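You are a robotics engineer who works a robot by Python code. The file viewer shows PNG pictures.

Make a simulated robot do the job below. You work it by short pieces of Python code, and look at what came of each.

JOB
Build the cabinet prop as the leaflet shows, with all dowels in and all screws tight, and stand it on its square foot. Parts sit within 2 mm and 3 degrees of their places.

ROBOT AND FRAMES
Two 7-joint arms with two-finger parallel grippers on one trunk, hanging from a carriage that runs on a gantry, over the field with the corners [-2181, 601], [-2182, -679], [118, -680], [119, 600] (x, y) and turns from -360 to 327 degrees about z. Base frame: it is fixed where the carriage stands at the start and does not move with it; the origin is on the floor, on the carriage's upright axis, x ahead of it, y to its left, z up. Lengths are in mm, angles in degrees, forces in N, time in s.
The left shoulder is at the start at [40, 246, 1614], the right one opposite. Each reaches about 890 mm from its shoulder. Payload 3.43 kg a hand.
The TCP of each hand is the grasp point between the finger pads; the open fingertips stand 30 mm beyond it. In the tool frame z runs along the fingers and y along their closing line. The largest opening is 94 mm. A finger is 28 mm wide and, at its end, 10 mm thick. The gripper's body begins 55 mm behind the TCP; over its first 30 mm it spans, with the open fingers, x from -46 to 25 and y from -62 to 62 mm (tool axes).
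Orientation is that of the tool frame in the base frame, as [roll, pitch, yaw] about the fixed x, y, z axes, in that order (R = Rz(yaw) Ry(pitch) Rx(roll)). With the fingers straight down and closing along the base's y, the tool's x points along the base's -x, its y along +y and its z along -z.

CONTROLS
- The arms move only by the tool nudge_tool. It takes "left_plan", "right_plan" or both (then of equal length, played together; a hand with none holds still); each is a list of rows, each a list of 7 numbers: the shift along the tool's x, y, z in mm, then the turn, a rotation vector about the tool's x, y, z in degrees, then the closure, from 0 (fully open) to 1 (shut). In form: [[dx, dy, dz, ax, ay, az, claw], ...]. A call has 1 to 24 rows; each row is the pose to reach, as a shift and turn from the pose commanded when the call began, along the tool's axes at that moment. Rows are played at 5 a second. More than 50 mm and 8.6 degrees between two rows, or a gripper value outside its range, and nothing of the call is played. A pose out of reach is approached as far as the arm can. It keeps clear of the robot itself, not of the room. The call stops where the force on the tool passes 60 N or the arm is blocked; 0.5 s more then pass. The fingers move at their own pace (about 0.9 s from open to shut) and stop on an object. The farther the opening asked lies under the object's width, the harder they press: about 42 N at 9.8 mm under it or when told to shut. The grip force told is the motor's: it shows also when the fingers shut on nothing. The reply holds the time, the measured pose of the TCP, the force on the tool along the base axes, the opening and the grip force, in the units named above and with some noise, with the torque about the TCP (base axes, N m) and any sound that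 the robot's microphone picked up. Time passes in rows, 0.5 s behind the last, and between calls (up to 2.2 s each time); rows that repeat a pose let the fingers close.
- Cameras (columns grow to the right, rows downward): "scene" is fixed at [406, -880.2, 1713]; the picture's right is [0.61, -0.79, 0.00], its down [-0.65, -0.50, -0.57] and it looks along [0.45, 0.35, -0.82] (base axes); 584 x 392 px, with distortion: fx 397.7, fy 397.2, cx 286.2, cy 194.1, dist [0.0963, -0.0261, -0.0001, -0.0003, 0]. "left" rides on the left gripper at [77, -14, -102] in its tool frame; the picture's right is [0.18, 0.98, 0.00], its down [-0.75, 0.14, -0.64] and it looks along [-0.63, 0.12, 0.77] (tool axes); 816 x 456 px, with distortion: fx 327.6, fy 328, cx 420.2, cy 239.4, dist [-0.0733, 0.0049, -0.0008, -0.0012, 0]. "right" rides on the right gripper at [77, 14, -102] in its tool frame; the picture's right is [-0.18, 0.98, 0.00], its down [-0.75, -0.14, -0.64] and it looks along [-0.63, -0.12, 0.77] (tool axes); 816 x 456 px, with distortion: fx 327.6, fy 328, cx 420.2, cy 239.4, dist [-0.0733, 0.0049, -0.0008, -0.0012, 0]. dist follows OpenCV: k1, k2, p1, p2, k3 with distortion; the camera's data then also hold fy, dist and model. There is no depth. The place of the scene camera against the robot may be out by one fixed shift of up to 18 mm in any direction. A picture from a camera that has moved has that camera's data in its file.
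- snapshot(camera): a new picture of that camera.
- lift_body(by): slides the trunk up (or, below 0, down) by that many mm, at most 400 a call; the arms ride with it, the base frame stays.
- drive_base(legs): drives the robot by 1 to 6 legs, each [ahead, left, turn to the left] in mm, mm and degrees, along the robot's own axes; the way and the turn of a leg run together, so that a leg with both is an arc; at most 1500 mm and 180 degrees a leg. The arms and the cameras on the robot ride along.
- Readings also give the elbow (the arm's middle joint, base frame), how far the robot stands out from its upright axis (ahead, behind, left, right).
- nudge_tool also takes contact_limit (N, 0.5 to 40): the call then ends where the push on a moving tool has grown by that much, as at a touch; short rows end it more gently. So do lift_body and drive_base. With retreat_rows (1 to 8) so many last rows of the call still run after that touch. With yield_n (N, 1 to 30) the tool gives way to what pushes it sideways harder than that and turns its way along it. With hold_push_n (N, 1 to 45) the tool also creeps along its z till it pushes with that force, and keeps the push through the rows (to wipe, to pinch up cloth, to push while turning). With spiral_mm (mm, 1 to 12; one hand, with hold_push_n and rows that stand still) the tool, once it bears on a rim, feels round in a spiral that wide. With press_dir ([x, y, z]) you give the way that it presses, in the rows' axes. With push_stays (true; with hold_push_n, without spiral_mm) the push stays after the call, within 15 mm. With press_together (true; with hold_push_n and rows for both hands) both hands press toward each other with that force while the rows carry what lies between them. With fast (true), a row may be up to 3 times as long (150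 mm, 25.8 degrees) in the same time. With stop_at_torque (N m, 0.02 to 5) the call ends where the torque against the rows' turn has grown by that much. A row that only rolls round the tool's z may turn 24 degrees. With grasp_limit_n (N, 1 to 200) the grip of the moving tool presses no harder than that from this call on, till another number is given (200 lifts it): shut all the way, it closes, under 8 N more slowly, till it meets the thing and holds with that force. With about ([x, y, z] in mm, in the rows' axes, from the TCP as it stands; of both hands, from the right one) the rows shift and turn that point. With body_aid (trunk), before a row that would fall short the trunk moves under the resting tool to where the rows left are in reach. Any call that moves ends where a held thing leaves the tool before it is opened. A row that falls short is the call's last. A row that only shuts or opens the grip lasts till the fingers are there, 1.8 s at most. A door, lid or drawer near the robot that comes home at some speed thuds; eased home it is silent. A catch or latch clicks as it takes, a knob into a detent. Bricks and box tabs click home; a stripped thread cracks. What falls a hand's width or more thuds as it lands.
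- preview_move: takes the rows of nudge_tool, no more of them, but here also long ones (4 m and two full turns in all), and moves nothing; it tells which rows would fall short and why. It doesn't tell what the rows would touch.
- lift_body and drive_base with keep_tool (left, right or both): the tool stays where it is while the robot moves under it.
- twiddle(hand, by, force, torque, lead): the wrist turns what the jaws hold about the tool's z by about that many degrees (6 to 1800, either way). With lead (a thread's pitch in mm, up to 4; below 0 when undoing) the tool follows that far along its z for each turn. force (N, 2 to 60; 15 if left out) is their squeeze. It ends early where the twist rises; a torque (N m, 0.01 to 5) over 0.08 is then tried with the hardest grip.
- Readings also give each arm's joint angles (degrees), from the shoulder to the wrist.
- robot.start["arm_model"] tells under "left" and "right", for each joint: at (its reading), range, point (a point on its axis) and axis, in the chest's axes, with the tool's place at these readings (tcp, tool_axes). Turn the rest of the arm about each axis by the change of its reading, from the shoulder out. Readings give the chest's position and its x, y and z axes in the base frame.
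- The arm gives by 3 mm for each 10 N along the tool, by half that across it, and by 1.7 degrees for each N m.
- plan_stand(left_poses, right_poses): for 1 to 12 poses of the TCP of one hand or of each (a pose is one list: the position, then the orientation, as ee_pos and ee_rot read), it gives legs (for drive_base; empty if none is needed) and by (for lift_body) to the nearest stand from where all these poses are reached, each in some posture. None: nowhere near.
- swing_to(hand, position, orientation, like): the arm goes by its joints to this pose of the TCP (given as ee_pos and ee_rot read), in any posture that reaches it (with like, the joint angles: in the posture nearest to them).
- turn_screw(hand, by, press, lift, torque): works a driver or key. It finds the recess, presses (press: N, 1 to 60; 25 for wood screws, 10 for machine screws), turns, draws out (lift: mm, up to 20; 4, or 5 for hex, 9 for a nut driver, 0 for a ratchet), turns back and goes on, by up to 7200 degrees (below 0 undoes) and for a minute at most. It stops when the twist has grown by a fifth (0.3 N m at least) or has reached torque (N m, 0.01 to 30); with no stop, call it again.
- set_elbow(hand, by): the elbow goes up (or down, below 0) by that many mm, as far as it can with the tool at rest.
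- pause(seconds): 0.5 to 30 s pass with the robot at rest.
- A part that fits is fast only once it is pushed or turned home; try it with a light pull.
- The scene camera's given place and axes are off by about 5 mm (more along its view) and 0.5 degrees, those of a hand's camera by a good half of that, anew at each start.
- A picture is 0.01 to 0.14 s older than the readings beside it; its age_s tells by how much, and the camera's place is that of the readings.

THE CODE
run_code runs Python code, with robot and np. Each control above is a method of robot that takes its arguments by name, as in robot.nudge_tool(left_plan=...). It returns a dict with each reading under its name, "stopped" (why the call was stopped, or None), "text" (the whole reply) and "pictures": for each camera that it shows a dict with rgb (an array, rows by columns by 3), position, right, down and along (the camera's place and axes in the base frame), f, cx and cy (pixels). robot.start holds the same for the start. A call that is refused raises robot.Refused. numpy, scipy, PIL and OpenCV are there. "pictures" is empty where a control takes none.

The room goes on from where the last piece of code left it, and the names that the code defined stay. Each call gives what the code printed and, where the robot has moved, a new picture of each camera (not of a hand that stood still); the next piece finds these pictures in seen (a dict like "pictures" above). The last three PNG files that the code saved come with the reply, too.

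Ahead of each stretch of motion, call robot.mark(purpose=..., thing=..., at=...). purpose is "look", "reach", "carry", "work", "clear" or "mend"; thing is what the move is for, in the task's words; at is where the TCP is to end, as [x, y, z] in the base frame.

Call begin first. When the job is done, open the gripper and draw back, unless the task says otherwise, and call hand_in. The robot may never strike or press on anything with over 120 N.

Request:
begin()

```text
The code runs in /workdir/runs/start0.
time_s: 0.0
left_ee_pos: [460.2, 52.0, 1049.1]
left_ee_rot: [179.9, 0.1, 179.9]
left_contact_force: [0.2, -0.1, -0.2]
left_ft_torque: [-0.02, 0.02, -0.01]
left_finger_gap: 94.0
left_grip_force: 0.1
left_joint angles: [11.4, -5.0, -23.9, 74.5, -2.7, -87.0, 27.1]
left_elbow: [136.1, 203.0, 1290.9]
right_ee_pos: [399.3, -307.7, 1106.6]
right_ee_rot: [-179.9, 0.0, 180.0]
right_contact_force: [-0.1, -0.7, 0.2]
right_ft_torque: [0.03, 0.0, 0.0]
right_finger_gap: 94.1
right_grip_force: 0.1
right_joint angles: [-4.6, -0.6, 9.4, 103.4, 1.1, -98.7, -10.4]
right_elbow: [45.3, -248.2, 1271.6]
trunk travel left (down, up): [-767.0, 14.0]
robot x, y, heading: [1.0, 1.1, 0.1]
stands out: [512.0, 94.0, 308.0, 370.0]
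chest position: [-0.3, -0.6, 1613.9]
chest axes: [[1.0, 0.0, 0.0], [0.0, 1.0, 0.0], [0.0, 0.0, 1.0]]
at 0 s; pictures: scene, right, left
```

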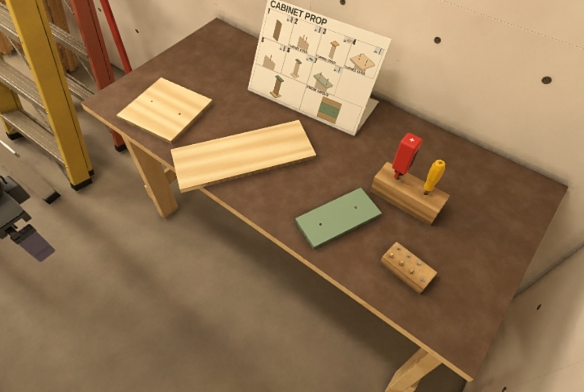

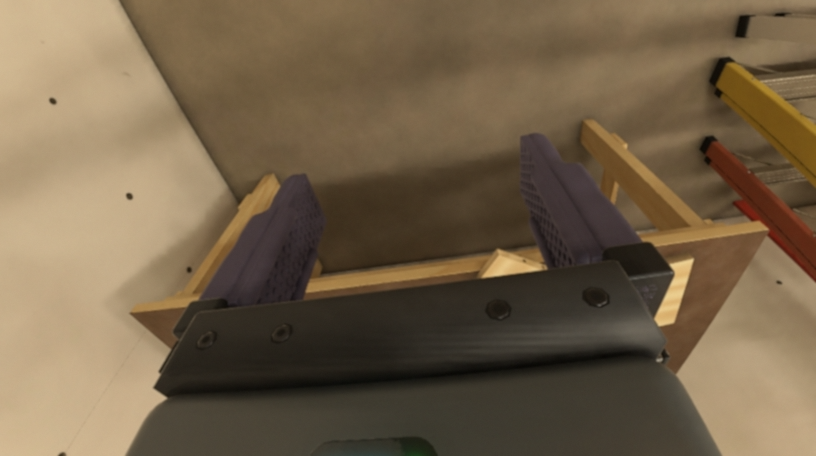

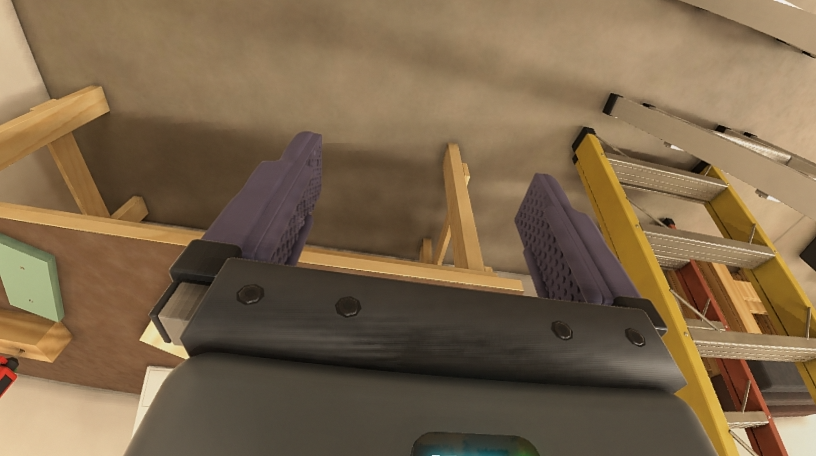

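```python
import json, cv2
from PIL import Image
s=robot.start
print(s.keys())
print(s['text'])
print(json.dumps(s['arm_model'],indent=0,default=str)[:4000])
for k,v in s['pictures'].items():
    print(k,{a:b for a,b in v.items() if a!='rgb'})
im=s['pictures']['scene']['rgb']
Image.fromarray(im).resize((584*3,392*3),Image.LANCZOS).save('scene_big.png')
Image.fromarray(im[0:140,240:400]).resize((160*8,140*8),Image.LANCZOS).save('leaf.png')
```

```text
dict_keys(['stopped', 'text', 'time_s', 'left_ee_pos', 'left_ee_rot', 'left_contact_force', 'left_ft_torque', 'left_finger_gap', 'left_grip_force', 'left_joint angles', 'left_elbow', 'right_ee_pos', 'right_ee_rot', 'right_contact_force', 'right_ft_torque', 'right_finger_gap', 'right_grip_force', 'right_joint angles', 'right_elbow', 'trunk travel left (down, up)', 'robot x, y, heading', 'stands out', 'chest position', 'chest axes', 'pictures', 'arm_model'])
time_s: 0.0
left_ee_pos: [460.2, 52.0, 1049.1]
left_ee_rot: [179.9, 0.1, 179.9]
left_contact_force: [0.2, -0.1, -0.2]
left_ft_torque: [-0.02, 0.02, -0.01]
left_finger_gap: 94.0
left_grip_force: 0.1
left_joint angles: [11.4, -5.0, -23.9, 74.5, -2.7, -87.0, 27.1]
left_elbow: [136.1, 203.0, 1290.9]
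right_ee_pos: [399.3, -307.7, 1106.6]
right_ee_rot: [-179.9, 0.0, 180.0]
right_contact_force: [-0.1, -0.7, 0.2]
right_ft_torque: [0.03, 0.0, 0.0]
right_finger_gap: 94.1
right_grip_force: 0.1
right_joint angles: [-4.6, -0.6, 9.4, 103.4, 1.1, -98.7, -10.4]
right_elbow: [45.3, -248.2, 1271.6]
trunk travel left (down, up): [-767.0, 14.0]
robot x, y, heading: [1.0, 1.1, 0.1]
stands out: [512.0, 94.0, 308.0, 370.0]
chest position: [-0.3, -0.6, 1613.9]
chest axes: [[1.0, 0.0, 0.0], [0.0, 1.0, 0.0], [0.0, 0.0, 1.0]]
{
"left": {
"at": [
11.45,
-4.98,
-23.88,
74.54,
-2.74,
-87.0,
27.1
],
"range": [
[
-66.0,
170.0
],
[
-23.0,
147.0
],
[
-147.0,
147.0
],
[
2.0,
144.0
],
[
-84.0,
84.0
],
[
-115.0,
115.0
],
[
-172.0,
172.0
]
],
"point": [
[
40.0,
173.2,
0.0
],
[
40.0,
246.2,
0.0
],
[
60.1,
237.4,
-99.2
],
[
134.8,
204.2,
-324.0
],
[
390.8,
88.3,
-370.1
],
[
460.3,
52.8,
-374.1
],
[
460.3,
52.8,
-429.1
]
],
"axis": [
[
0.0,
-1.0,
0.0
],
[
0.9801,
0.0,
0.1984
],
[
-0.1977,
0.0868,
0.9764
],
[
-0.4125,
-0.9109,
-0.0025
],
[
0.0466,
-0.0239,
0.9986
],
[
-0.4555,
-0.8902,
0.0
],
[
0.0,
0.0,
1.0
]
],
"slides": [
false,
false,
false,
false,
false,
false,
false
],
"tcp": [
460.3,
52.8,
-564.1
],
"tool_axes": [
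[
-1.0,
0.0,
0.0
],
[
0.0,
1.0,
0.0
],
[
0.0,
0.0,
-1.0
]
]
},
"right": {
"at": [
-4.62,
-0.6,
9.35,
103.35,
1.07,
-98.69,
-10.42
],
"range": [
[
-66.0,
170.0
],
[
-23.0,
147.0
],
[
-147.0,
147.0
],
[
2.0,
144.0
],
[
-84.0,
84.0
],
[
-115.0,
115.0
],
[
-172.0,
172.0
]
],
"point": [
[
40.0,
-173.2,
0.0
],
[
40.0,
-246.2,
0.0
],
[
31.8,
-245.1,
-101.3
],
[
43.5,
-247.7,
-340.2
],
[
324.2,
-294.0,
-328.3
],
[
400.2,
-308.0,
-316.5
],
[
400.2,
-308.0,
-371.5
]
],
"axis": [
[
0.0,
-1.0,
0.0
],
[
-0.9967,
0.0,
0.0806
],
[
-0.0806,
0.0105,
-0.9967
],
[
-0.1628,
-0.9867,
0.0028
],
[
0.1487,
-0.0273,
-0.9885
],
[
-0.181,
-0.9835,
0.0
],
[
0.0001,
0.0,
-1.0
]
],
"slides": [
false,
false,
false,
false,
false,
false,
false
],
"tcp": [
400.2,
-308.0,
-506.5
],
"tool_axes": [
[
-1.0,
0.0001,
-0.0001
],
[
0.0001,
1.0,
0.0
],
[
0.0001,
0.0,
-1.0
]
]
}
}
scene {'position': array([ 406. , -880.2, 1713. ]), 'right': array([ 0.6103, -0.7922,  0.    ]), 'down': array([-0.6494, -0.5003, -0.5727]), 'along': array([ 0.4537,  0.3495, -0.8198]), 'f': 397.7, 'cx': 286.2, 'cy': 194.1, 'fy': 397.2, 'dist': array([ 0.0963, -0.0261, -0.0001, -0.0003,  0.    ]), 'model': 'radial', 'age_s': 0.05}
right {'position': array([ 324. , -293.1, 1208.7]), 'right': array([ 1.833e-01,  9.831e-01, -6.000e-04]), 'down': array([ 0.7536, -0.1401,  0.6422]), 'along': array([ 0.6314, -0.1181, -0.7665]), 'f': 327.6, 'cx': 420.2, 'cy': 239.4, 'fy': 328.0, 'dist': array([-0.0733,  0.0049, -0.0008, -0.0012,  0.    ]), 'model': 'radial', 'age_s': 0.024}
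left {'position': array([ 383.4,   37.9, 1150.5]), 'right': array([-1.841e-01,  9.829e-01, -4.000e-04]), 'down': array([0.754 , 0.1416, 0.6414]), 'along': array([ 0.6305,  0.1178, -0.7672]), 'f': 327.6, 'cx': 420.2, 'cy': 239.4, 'fy': 328.0, 'dist': array([-0.0733,  0.0049, -0.0008, -0.0012,  0.    ]), 'model': 'radial', 'age_s': 0.024}
at 0 s; pictures: scene_big.png, leaf.png
```

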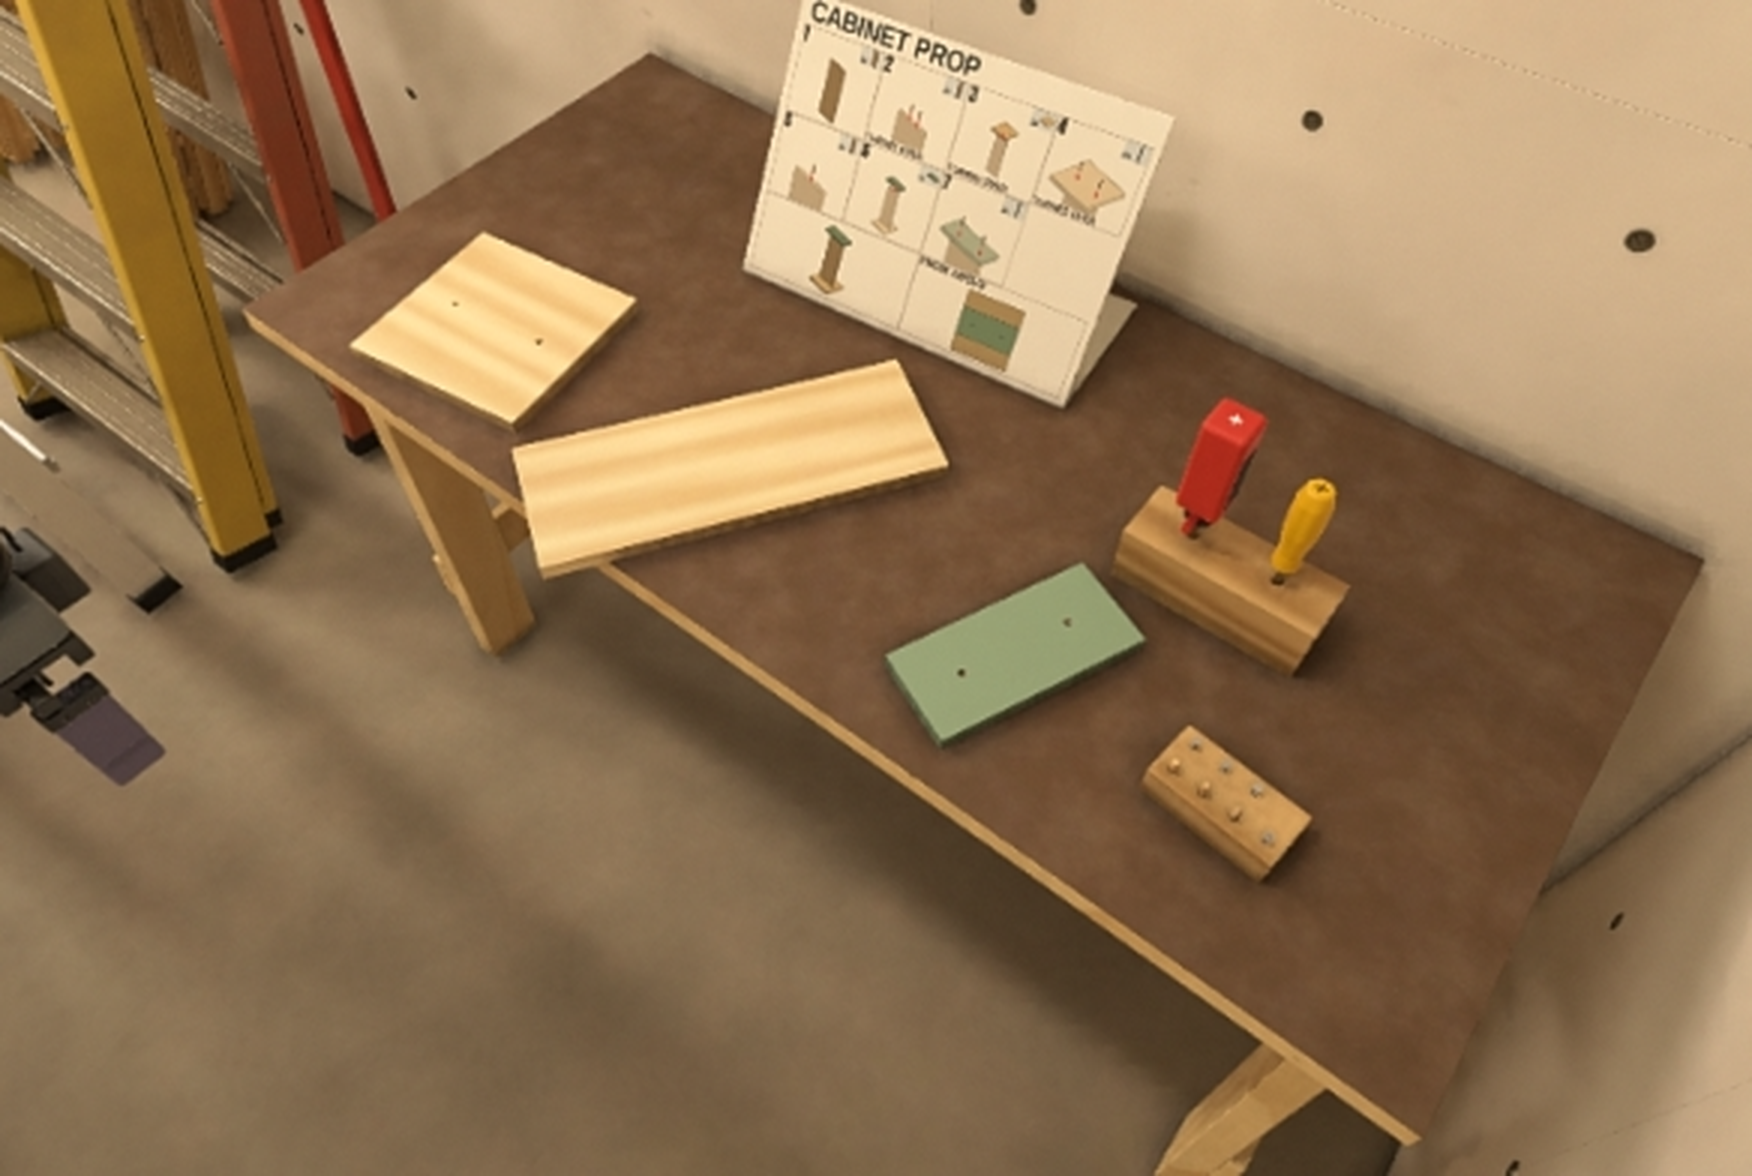

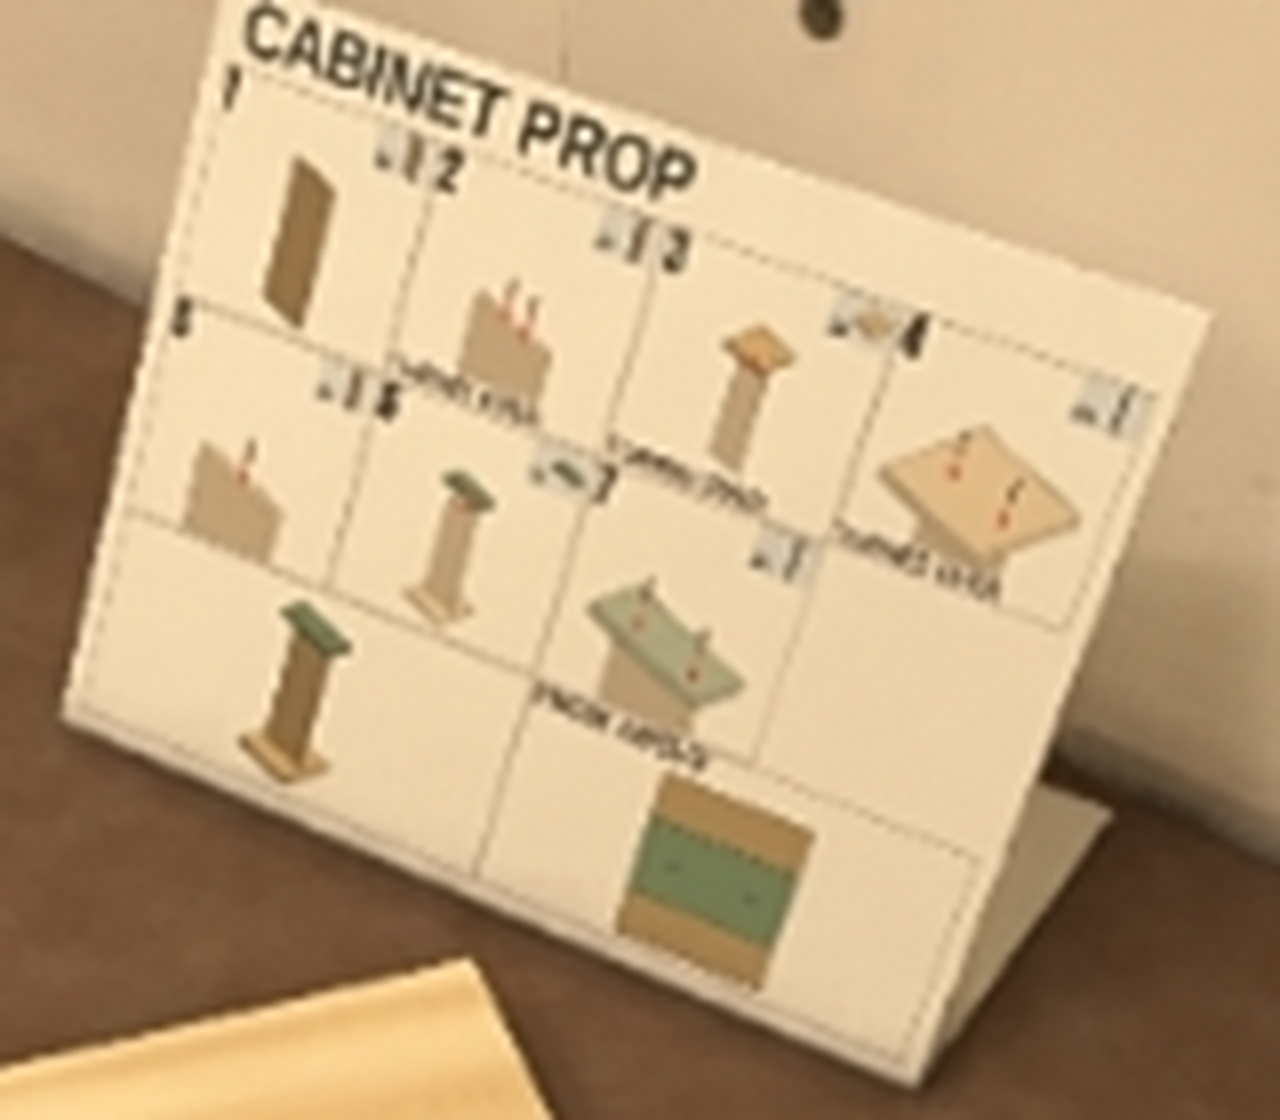

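```python
import time
from scipy.spatial.transform import Rotation as Rot
np.set_printoptions(precision=2,suppress=True,linewidth=160)
def K_(c): return np.array([[c['f'],0,c['cx']],[0,c.get('fy',c['f']),c['cy']],[0,0,1.]])
def Rc_(c):
    M=np.array([c['right'],c['down'],c['along']],float).T
    U,S,Vt=np.linalg.svd(M); return U@Vt
def ray(c,u,v):
    p=cv2.undistortPointsIter(np.array([[[u,v]]],float),K_(c),np.array(c['dist'],float),None,None,(cv2.TERM_CRITERIA_COUNT|cv2.TERM_CRITERIA_EPS,100,1e-9))[0,0]
    d=Rc_(c)@np.array([p[0],p[1],1.]); return np.array(c['position'],float),d/np.linalg.norm(d)
def onz(c,u,v,z):
    o,d=ray(c,u,v); return o+d*(z-o[2])/d[2]
def onplane(c,u,v,p0,n):
    o,d=ray(c,u,v); n=np.array(n,float); return o+d*((np.array(p0)-o)@n)/(d@n)
def proj(c,P):
    P=np.atleast_2d(np.array(P,float)); Q=(P-np.array(c['position']))@Rc_(c)
    uv,_=cv2.projectPoints(Q,np.zeros(3),np.zeros(3),K_(c),np.array(c['dist'],float)); return uv[:,0]
def tri(obs):
    A=np.zeros((3,3));b=np.zeros(3);rs=[ray(*o) for o in obs]
    for o,d in rs:
        M=np.eye(3)-np.outer(d,d);A+=M;b+=M@o
    p=np.linalg.solve(A,b); return p,[np.linalg.norm(np.cross(p-o,d)) for o,d in rs]
def crop(img,x0,y0,x1,y1,k,name,grid=10,pts=None):
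    a=cv2.resize(np.ascontiguousarray(img[y0:y1,x0:x1]).astype(np.uint8),None,fx=k,fy=k,interpolation=cv2.INTER_CUBIC)
    if grid:
        for x in range((x0//grid+1)*grid,x1,grid):
            X=int((x-x0+.5)*k); cv2.line(a,(X,0),(X,6),(0,255,255),1); cv2.putText(a,str(x),(X-12,18),0,.38,(0,255,255),1)
        for y in range((y0//grid+1)*grid,y1,grid):
            Y=int((y-y0+.5)*k); cv2.line(a,(0,Y),(6,Y),(0,255,255),1); cv2.putText(a,str(y),(8,Y+4),0,.38,(0,255,255),1)
    if pts is not None:
        for p in pts: cv2.drawMarker(a,(int(round((p[0]-x0+.5)*k)),int(round((p[1]-y0+.5)*k))),(255,0,255),cv2.MARKER_CROSS,9,1)
    if name: Image.fromarray(a).save(name)
    return a
S0=s['pictures']['scene'];R0=s['pictures']['right'];L0=s['pictures']['left']
print(tri([(S0,82,104),(R0,768,229)]),tri([(S0,472,379),(R0,131,313)]))
print(tri([(S0,82,104),(L0,522,291)]))
ims=[robot.snapshot(camera='scene')['pictures']['scene']['rgb'].astype(float) for i in range(8)]
S0a=np.mean(ims,0)
print(np.std(ims,0).mean())
crop(S0a,240,0,400,140,8,'leaf.png',0)
crop(S0a,280,120,470,300,6,'b.png')
crop(S0a,100,60,330,200,6,'c.png')
```

```text
(array([819.87, 334.54, 731.23]), [np.float64(1.5302449666900362), np.float64(1.530244966690019)]) (array([  794.63, -1086.9 ,   757.67]), [np.float64(1.0719313836836246), np.float64(1.0719313836838589)])
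(array([813.81, 317.43, 740.11]), [np.float64(2.6216163116933977), np.float64(2.621616311693447)])
0.6900275013925997
at 0 s; pictures: leaf.png, b.png, c.png
```

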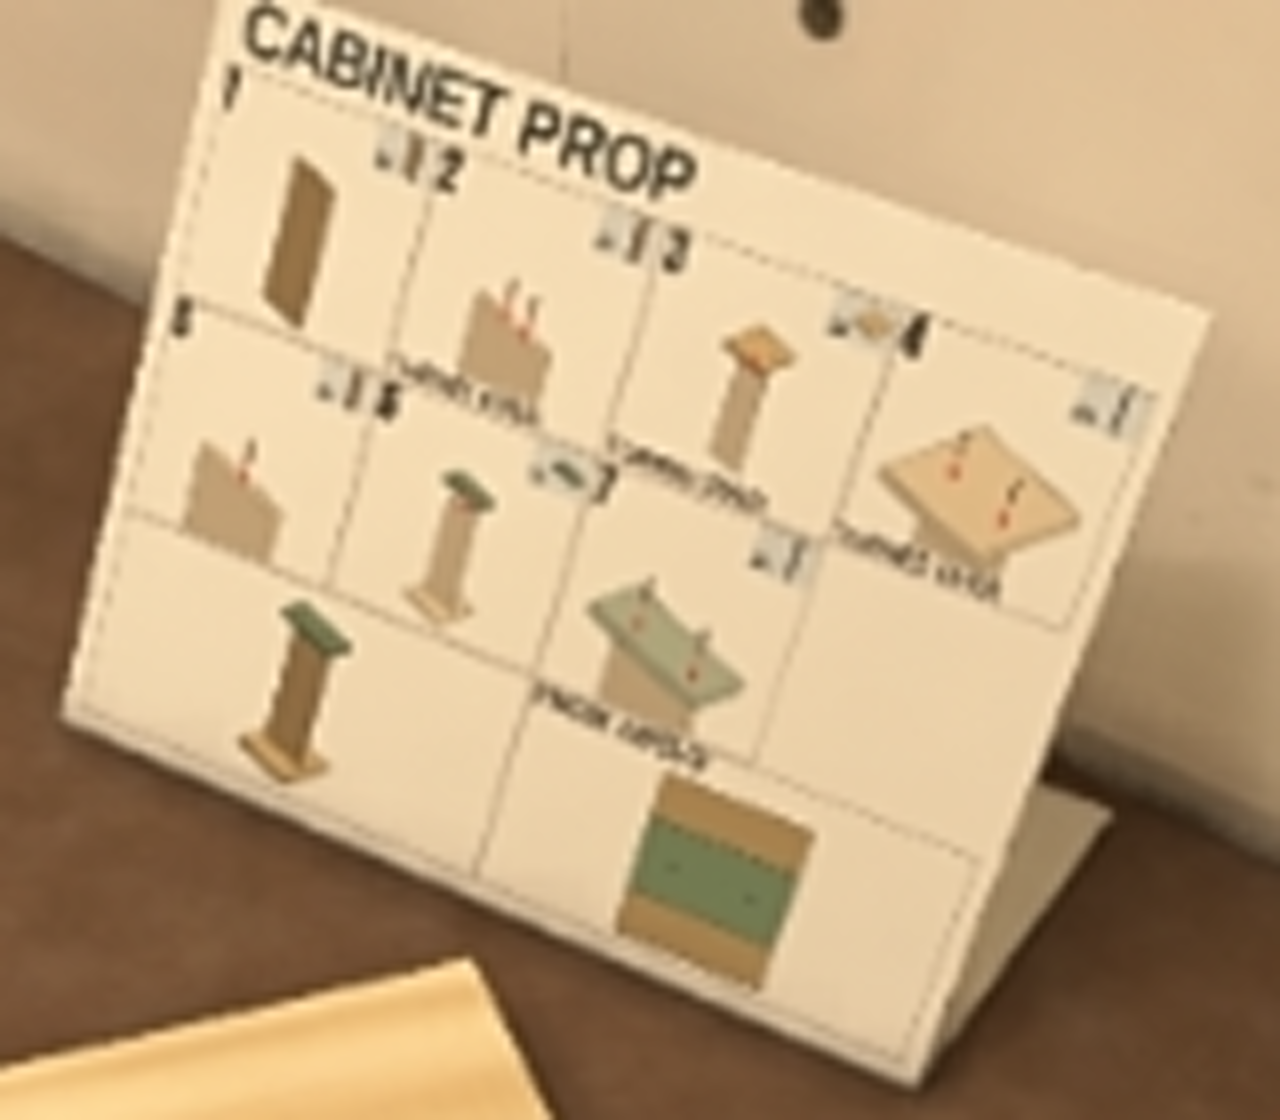

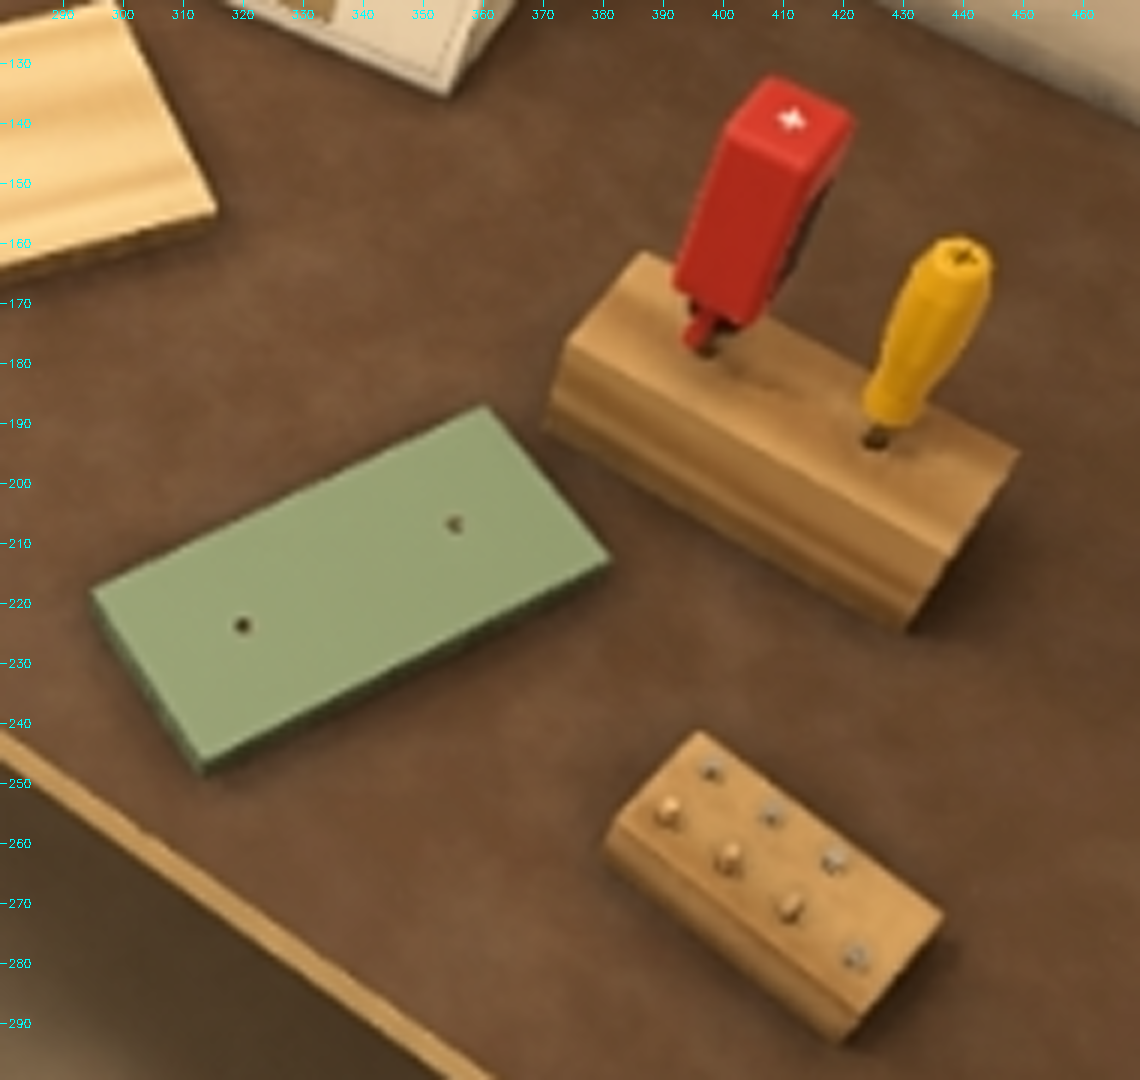

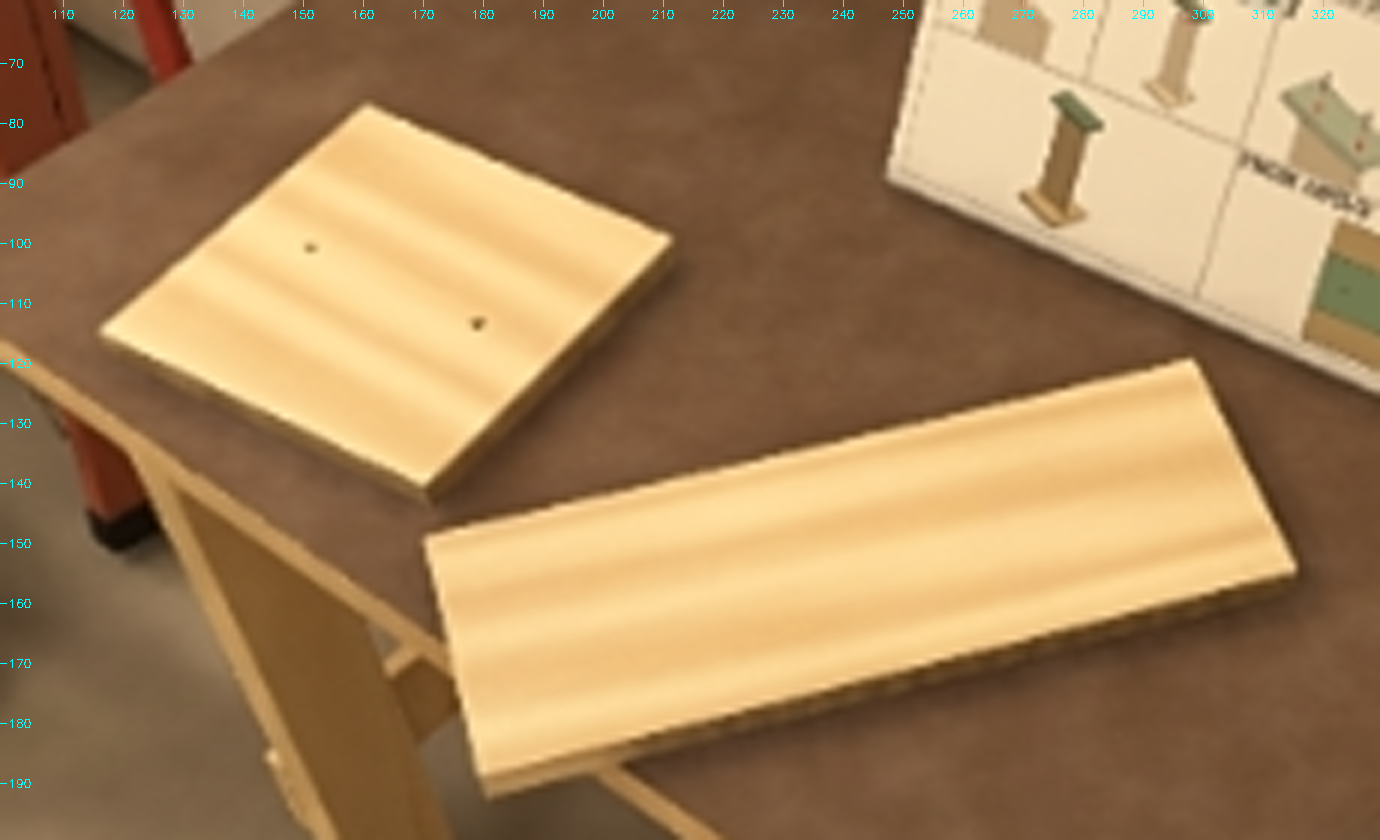

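```python
for ZT in (750,):
    def poly(n,px,z):
        P=np.array([onz(S0,u,v,z) for u,v in px]); print(n,z);print(P); print(' sides',[round(np.linalg.norm(P[i]-P[(i+1)%len(P)]),1) for i in range(len(P))]); return P
    poly('table',[(82,104),(217,18),(567.5,186.5),(473,379)],ZT)
    poly('foot',[(116,114.5),(160.5,76.5),(211.7,99),(170.7,140.5)],ZT+16)
    poly('footholes',[(151.3,100.7),(179,113.3)],ZT+16)
    poly('post',[(170,149),(298.5,119.2),(316,154.5),(180,188.7)],ZT+16)
    poly('green',[(294.7,218.2),(360.3,186.8),(381.5,212.3),(313,246.3)],ZT+16)
    poly('greenholes',[(320,223.7),(355.3,206.8)],ZT+16)
    poly('hw base',[(380,260.5),(419.5,293.5)],ZT)
    poly('hw top',[(382,256),(396,241),(437,272),(422.7,288.7)],ZT+30)
    poly('tool base',[(370,191),(430.5,224.8)],ZT)
    poly('tool top',[(373.7,176.7),(387,161),(449.5,195),(437,212)],ZT+60)
    poly('leaflet',[(247.5,89.5),(354,135.5),(379,101.5)],ZT)
crop(L0['rgb'],0,200,220,420,5,'b.png')
crop(R0['rgb'],460,220,780,380,4,'c.png')
```

```text
table 750
[[  811.62   308.95   750.  ]
 [ 1471.97   304.15   750.  ]
 [ 1454.74 -1095.44   750.  ]
 [  798.01 -1090.54   750.  ]]
 sides [np.float64(660.4), np.float64(1399.7), np.float64(656.8), np.float64(1399.6)]
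foot 766
[[ 841.46  164.51  766.  ]
 [1063.06  194.87  766.  ]
 [1090.8   -28.05  766.  ]
 [ 871.    -59.37  766.  ]]
 sides [np.float64(223.7), np.float64(224.6), np.float64(222.0), np.float64(225.8)]
footholes 766
[[957.56 125.74 766.  ]
 [972.77   8.94 766.  ]]
 sides [np.float64(117.8), np.float64(117.8)]
post 766
[[ 844.9   -83.96  766.  ]
 [1196.59 -322.91  766.  ]
 [1106.23 -458.04  766.  ]
 [ 756.55 -219.74  766.  ]]
 sides [np.float64(425.2), np.float64(162.6), np.float64(423.2), np.float64(162.0)]
green 766
[[ 879.59 -545.26  766.  ]
 [1083.45 -632.68  766.  ]
 [1043.64 -725.84  766.  ]
 [ 839.41 -636.17  766.  ]]
 sides [np.float64(221.8), np.float64(101.3), np.float64(223.0), np.float64(99.4)]
greenholes 766
[[ 908.   -611.16  766.  ]
 [1014.77 -658.39  766.  ]]
 sides [np.float64(116.7), np.float64(116.7)]
hw base 750
[[ 920.57 -794.9   750.  ]
 [ 902.17 -915.64  750.  ]]
 sides [np.float64(122.1), np.float64(122.1)]
hw top 780
[[ 918.7  -795.28  780.  ]
 [ 979.11 -802.42  780.  ]
 [ 963.71 -923.12  780.  ]
 [ 902.44 -915.11  780.  ]]
 sides [np.float64(60.8), np.float64(121.7), np.float64(61.8), np.float64(120.9)]
tool base 750
[[1099.1  -659.17  750.  ]
 [1100.64 -849.75  750.  ]]
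 sides [np.float64(190.6), np.float64(190.6)]
tool top 810
[[1105.48 -655.46  810.  ]
 [1178.97 -656.41  810.  ]
 [1174.96 -849.62  810.  ]
 [1103.89 -847.45  810.  ]]
 sides [np.float64(73.5), np.float64(193.2), np.float64(71.1), np.float64(192.0)]
leaflet 750
[[1217.27  -80.03  750.  ]
 [1260.26 -502.51  750.  ]
 [1448.91 -485.34  750.  ]]
 sides [np.float64(424.7), np.float64(189.4), np.float64(466.8)]
at 0 s; pictures: b.png, c.png
```

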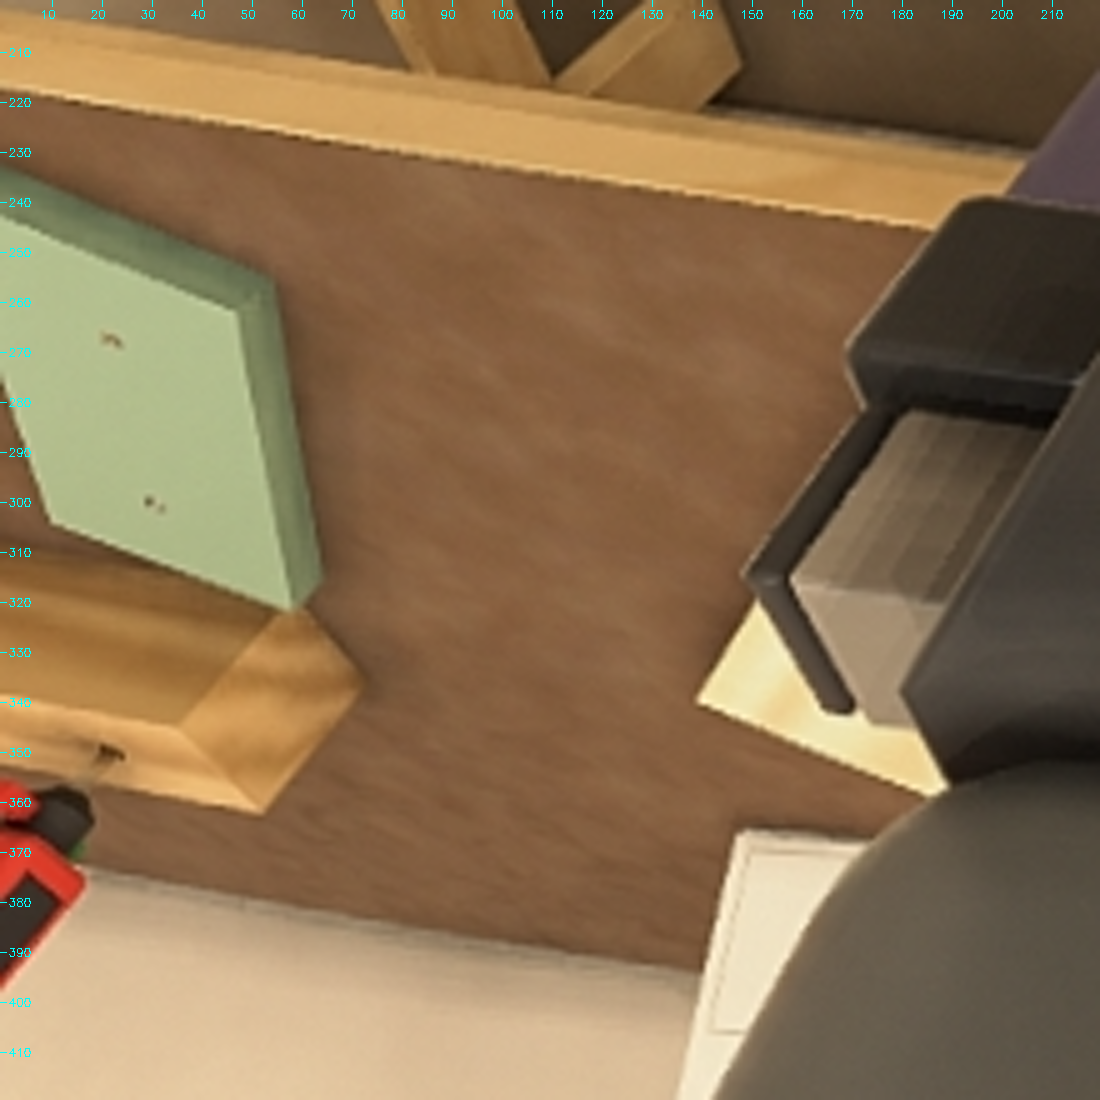

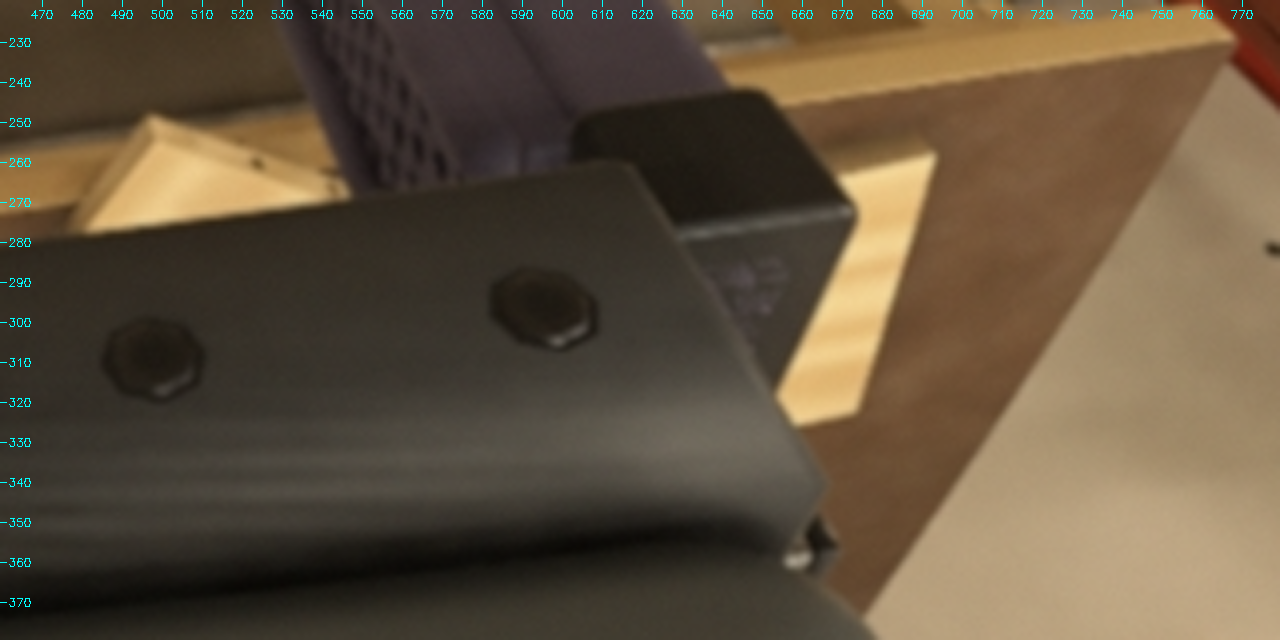

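```python
print(tri([(S0,294.7,218.2),(L0,46.5,261.5)]),tri([(S0,360.3,186.8),(L0,57,321.5)]),tri([(S0,381.5,212.3),(L0,9.5,304)]))
print(tri([(S0,316,154.5),(L0,139,339.5)]),tri([(S0,180,188.7),(R0,497,251.5)]),tri([(S0,116,114.5),(R0,693,258)]),tri([(S0,160.5,76.5),(R0,673.5,322)]))
print(tri([(S0,397,177.7),(L0,22,350)]))
for nm,p in [('driver',[1140,-720,950,180,0,180]),('driver',[1140,-720,950,180,0,90]),('driver30',[1140,-720,950,180,30,180]),('hw',[920,-840,810,180,0,180]),('green',[960,-635,790,180,0,160]),('x1050',[1050,-500,900,180,0,180]),('x1100',[1100,-500,900,180,0,180])]:
    for h in ('left_poses','right_poses'):
        try:
            r=robot.plan_stand(**{h:[p]}); print(nm,h,r['text'] if r else r)
        except Exception as e: print(nm,h,'EXC',e)
```

```text
(array([ 871.62, -550.06,  774.51]), [np.float64(3.535899021458064), np.float64(3.535899021458188)]) (array([1072.06, -637.29,  775.99]), [np.float64(3.740764343538169), np.float64(3.7407643435377405)]) (array([1033.96, -728.69,  775.56]), [np.float64(2.8847726077746985), np.float64(2.8847726077748326)])
(array([1098.54, -462.75,  772.03]), [np.float64(2.883222128782771), np.float64(2.8832221287826445)]) (array([ 752.8 , -223.87,  762.84]), [np.float64(6.360967641468806), np.float64(6.360967641468879)]) (array([843.13, 167.44, 760.22]), [np.float64(2.317712569290267), np.float64(2.3177125692901415)]) (array([1065.77,  198.13,  760.5 ]), [np.float64(1.969483535133745), np.float64(1.9694835351336266)])
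(array([1126.44, -713.18,  826.67]), [np.float64(1.7570962292757095), np.float64(1.7570962292755148)])
driver left_poses legs: None
by: None
driver right_poses legs: None
by: None
driver left_poses legs: None
by: None
driver right_poses legs: None
by: None
driver30 left_poses legs: None
by: None
driver30 right_poses legs: None
by: None
hw left_poses legs: [[118.2, -677.2, 0.0], [0.0, 0.0, -90.0]]
by: -600.0
hw right_poses legs: [[118.2, -677.2, 0.0], [0.0, 0.0, 60.0]]
by: -600.0
green left_poses legs: [[118.2, -524.9, 0.0], [0.0, 0.0, -90.0]]
by: -600.0
green right_poses legs: [[118.2, -449.9, 0.0], [0.0, 0.0, 60.0]]
by: -600.0
x1050 left_poses legs: None
by: None
x1050 right_poses legs: None
by: None
x1100 left_poses legs: None
by: None
x1100 right_poses legs: None
by: None
at 0 s; pictures: scene
```

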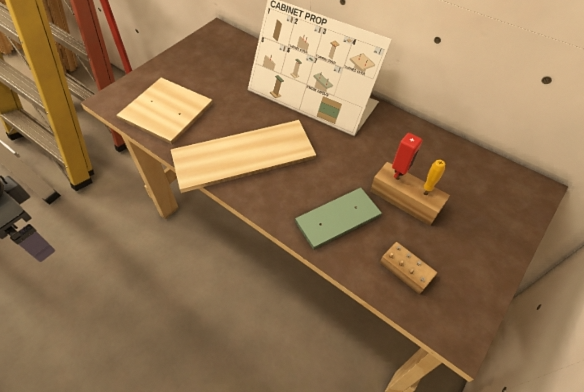

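```python
from scipy.optimize import least_squares
AM=s['arm_model']
def rodr(a,t):
    K=np.array([[0,-a[2],a[1]],[a[2],0,-a[0]],[-a[1],a[0],0]]); return np.eye(3)+np.sin(t)*K+(1-np.cos(t))*K@K
ARM={h:dict(at=np.array(AM[h]['at']),rng=np.array(AM[h]['range']),pt=np.array(AM[h]['point']),ax=np.array([np.array(a)/np.linalg.norm(a) for a in AM[h]['axis']]),tcp=np.array(AM[h]['tcp']),R=np.array(AM[h]['tool_axes']).T) for h in('left','right')}
def fk(h,q,full=False):
    A=ARM[h];R=np.eye(3);t=np.zeros(3);pts=[];axs=[]
    for i in range(7):
        pts.append(R@A['pt'][i]+t);axs.append(R@A['ax'][i])
        Ri=rodr(A['ax'][i],np.radians(q[i]-A['at'][i])); t=R@(A['pt'][i]-Ri@A['pt'][i])+t; R=R@Ri
    p=R@A['tcp']+t;Rt=R@A['R']
    return (p,Rt,np.array(pts),np.array(axs)) if full else (p,Rt)
def Rz(a): return rodr([0,0,1],np.radians(a))
def Ry(a): return rodr([0,1,0],np.radians(a))
def Rx(a): return rodr([1,0,0],np.radians(a))
def logR(R): return cv2.Rodrigues(np.ascontiguousarray(R))[0].ravel()
def ik1(h,p,R,q0,iters=60,null=0.3):
    A=ARM[h];lo,hi=A['rng'][:,0]+1,A['rng'][:,1]-1;q=np.clip(np.array(q0,float),lo,hi)
    for it in range(iters):
        pp,RR,pts,axs=fk(h,q,True)
        e=np.r_[p-pp,200*logR(R@RR.T)]
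        J=np.vstack([np.cross(axs,pp-pts).T,200*axs.T])*np.pi/180
        # push from limits
        g=np.clip(25-(q-lo),0,None)-np.clip(25-(hi-q),0,None); g[3]=0
        act=np.ones(7)
        for k in range(3):
            Ja=J*act; Jp=Ja.T@np.linalg.inv(Ja@Ja.T+(0.02+0.0005*min(np.linalg.norm(e),200))*np.eye(6))
            dq=Jp@e+((np.diag(act)-Jp@Ja)@g*null if it<iters-12 else 0)
            bad=((q+dq<lo)&(q<=lo+1e-6))|((q+dq>hi)&(q>=hi-1e-6))
            if not bad.any(): break
            act[bad]=0
        m=np.abs(dq).max(); 
        if m>15: dq*=15/m
        q=np.clip(q+dq,lo,hi)
        if m<0.02 and np.linalg.norm(e)<0.1: break
    pp,RR=fk(h,q); return q,np.linalg.norm(np.r_[p-pp,200*logR(R@RR.T)])
def margin(h,q):
    r=ARM[h]['rng']; return np.minimum(q-r[:,0],r[:,1]-q)
def tochest(st,p,R):
    # st = (x,y,heading,z)
    Q=Rz(st[2]); return Q.T@(np.array(p,float)-np.array([st[0],st[1],st[3]])),Q.T@R
SEEDS=[[50,10,0,50,0,-60,0],[60,40,-60,50,0,-60,0],[60,40,60,50,0,-60,0],[40,10,0,70,0,0,90],[40,10,0,70,0,0,-90],[80,20,90,40,0,-80,90],[80,20,-90,40,0,-80,-90]]
def ik(h,st,p,R,seeds=None):
    pc,Rc=tochest(st,p,R);best=None
    for q0 in (seeds or SEEDS):
        q,e=ik1(h,pc,Rc,q0); sc=(-e if e>1 else margin(h,q).min())
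        if best is None or sc>best[0]: best=(sc,q,e)
    return best
def frame(z,x):
    z=np.array(z,float);z/=np.linalg.norm(z);x=np.array(x,float);x=x-z*(x@z);x/=np.linalg.norm(x);return np.array([x,np.cross(z,x),z]).T
def dirv(yaw,down=0): return np.array([np.cos(np.radians(yaw))*np.cos(np.radians(down)),np.sin(np.radians(yaw))*np.cos(np.radians(down)),-np.sin(np.radians(down))])
def Rdown(yaw): return frame([0,0,-1],-dirv(yaw))   # camera on the near side, looking along yaw
def rpy(R): return Rot.from_matrix(R).as_euler('xyz',degrees=True)
def Rof(r): return Rot.from_euler('xyz',r,degrees=True).as_matrix()
for h in ARM:
    print(h,fk(h,[0,0,0,0,0,0,0],True)[2], fk(h,[0]*7))
t=time.time();print(ik('right',(118,-600,45,1350),[920,-650,1390],Rdown(0)),time.time()-t)
print(ik('right',(118,-680,81,1100),[1128,-715,920],frame(dirv(0,60),[-1,0,0])))
# post near end
a=np.array([752.8,-221,0]);b=np.array([841,-85,0]);n=np.cross(b-a,[0,0,1]);n/=np.linalg.norm(n)
for u,v in [(497,251.5),(497,248),(524,260),(542.5,266)]:
    P=onplane(R0,u,v,a,n);print(P,np.linalg.norm((P-a)[:2]))
print(onplane(S0,411.5,139,[1130,0,0],[1,0,0]),onplane(S0,440,162,[1130,0,0],[1,0,0]),onplane(S0,397,177.7,[1130,0,0],[1,0,0]))
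ims=[robot.snapshot(camera='right')['pictures']['right']['rgb'].astype(float) for i in range(6)]
crop(np.mean(ims,0),470,235,560,285,14,'c.png')
```

```text
left [[  40.    173.2     0.  ]
 [  40.    246.2     0.  ]
 [  40.01  246.22 -101.6 ]
 [  71.27  246.22 -338.75]
 [  39.88  246.12 -621.78]
 [  39.96  246.18 -699.93]
 [  39.95  246.18 -754.93]] (array([  39.93,  246.17, -889.93]), array([[-1.,  0., -0.],
       [ 0.,  1., -0.],
       [ 0., -0., -1.]]))
right [[  40.   -173.2     0.  ]
 [  40.   -246.2     0.  ]
 [  39.99 -246.16 -101.64]
 [  71.31 -246.16 -338.78]
 [  40.07 -246.18 -621.8 ]
 [  40.05 -246.19 -699.98]
 [  40.04 -246.19 -754.98]] (array([  40.03, -246.19, -889.98]), array([[-1., -0.,  0.],
       [-0.,  1.,  0.],
       [-0.,  0., -1.]]))
(np.float64(1.0), array([ 142.92,   25.72,  146.  ,   49.47,   38.21,   85.43, -138.46]), np.float64(0.6752881943720634)) 0.44133472442626953
(np.float64(35.46405137967674), array([ -3.38,  70.61,  85.13,  37.46, -41.09, -73.77,  37.57]), np.float64(2.2762755631010837e-05))
[ 748.49 -227.65  759.84] 7.925780626484972
[ 749.69 -225.79  749.1 ] 5.7072179010045625
[ 781.35 -176.98  758.65] 52.46376311501968
[ 805.03 -140.47  758.33] 95.98828532539697
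[1130.   -711.14  981.01] [1130.   -794.73  953.83] [1130.   -711.93  824.85]
at 0 s; pictures: c.png
```

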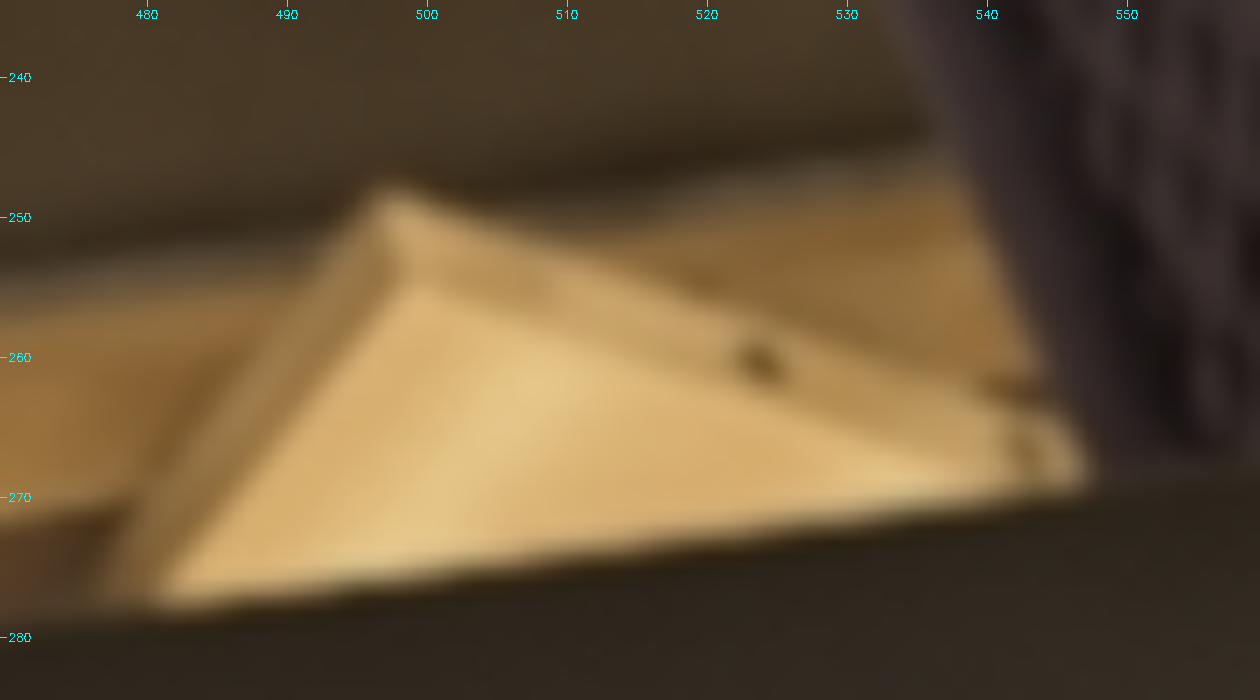

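```python
from scipy.optimize import minimize
def pose_res(h,q,st,p,R,freeroll=False):
    pp,RR=fk(h,q);pc,Rc=tochest(st,p,R)
    if freeroll: return np.r_[pp-pc,200*(RR[:,2]-Rc[:,2])]
    return np.r_[pp-pc,200*logR(Rc@RR.T)]
def lim_res(h,q,el=40,m=22):
    r=ARM[h]['rng'];mm=np.array([m,m,m,el,m,m,m]);return np.clip(mm-(q-r[:,0]),0,None)+np.clip(m-(r[:,1]-q),0,None)
XE=803;ZT=757
def study(gz,pitch,tz,xoff=0,psi=None,ntry=4):
    best=None
    for k in range(ntry):
        def unpack(v):
            st=(118,v[0],v[1],v[2]);ps=v[3] if psi is None else psi;d=dirv(ps)
            c=np.array([XE+xoff+58*d[0],0,0])
            return st,ps,d,c
        def res(v):
            st,ps,d,c=unpack(v)
            pl=c-d*(80-20)+[0,0,gz];Rl=frame(dirv(ps,pitch),[0,0,-1])
            pr=c+d*58+[0,0,tz]
            return np.r_[3*pose_res('left',v[4:11],st,pl,Rl),3*pose_res('right',v[11:18],st,pr,Rdown(0),True),lim_res('left',v[4:11]),lim_res('right',v[11:18]),0.01*v[17]]
        rg=np.random.default_rng(k)
        v0=np.r_[0,35,1400,-20,np.array([50,10,0,40,0,20,0])+rg.normal(0,25,7)*[.3,.3,2,.2,.3,.3,1],np.array([60,40,0,40,0,-90,0])+rg.normal(0,25,7)*[.5,1,3,.2,.3,.3,1]]
        v0[10]=ik('left',(118,0,35,1400),[780,20,gz],frame(dirv(-20,pitch),[0,0,-1]),[list(v0[4:10])+[170],list(v0[4:10])+[-170]])[1][6]
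        r=least_squares(res,v0,max_nfev=150)
        if best is None or r.cost<best.cost: best=r
    v=best.x
    print(f'gz{gz} pitch{pitch} tz{tz} cost {best.cost:.0f} y0 {v[0]:.0f} th {v[1]:.0f} z {v[2]:.0f} psi {v[3] if psi is None else psi:.0f}','L',v[4:11].round(),'R',v[11:18].round())
    return v
t=time.time()
for gz,pitch in [(1050,0),(1090,0),(1050,20),(1080,30)]:
    study(gz,pitch,1400,ntry=3)
print(time.time()-t)
```

```text
gz1050 pitch0 tz1400 cost 503 y0 43 th 15 z 1403 psi -48 L [ 51.  -5. -73.  34.   1.  31.  48.] R [  93.    3.   -0.   24.   -0. -117.   -4.]
gz1090 pitch0 tz1400 cost 368 y0 42 th 14 z 1451 psi -47 L [ 49.  -3. -71.  36.   2.  29.  46.] R [  88.    1.    0.   27.   -0. -114.   -4.]
gz1050 pitch20 tz1400 cost 342 y0 43 th 13 z 1464 psi -48 L [ 58.  -2. -93.  36.  -0.  17.  64.] R [  86.    1.    0.   28.   -0. -113.   -1.]
gz1080 pitch30 tz1400 cost 255 y0 45 th 11 z 1508 psi -50 L [  66.   -2. -110.   37.   -1.   16.   80.] R [  81.   -1.   -0.   30.   -0. -111.   -4.]
26.428813934326172
at 0 s; pictures: none, as the robot has not moved
```

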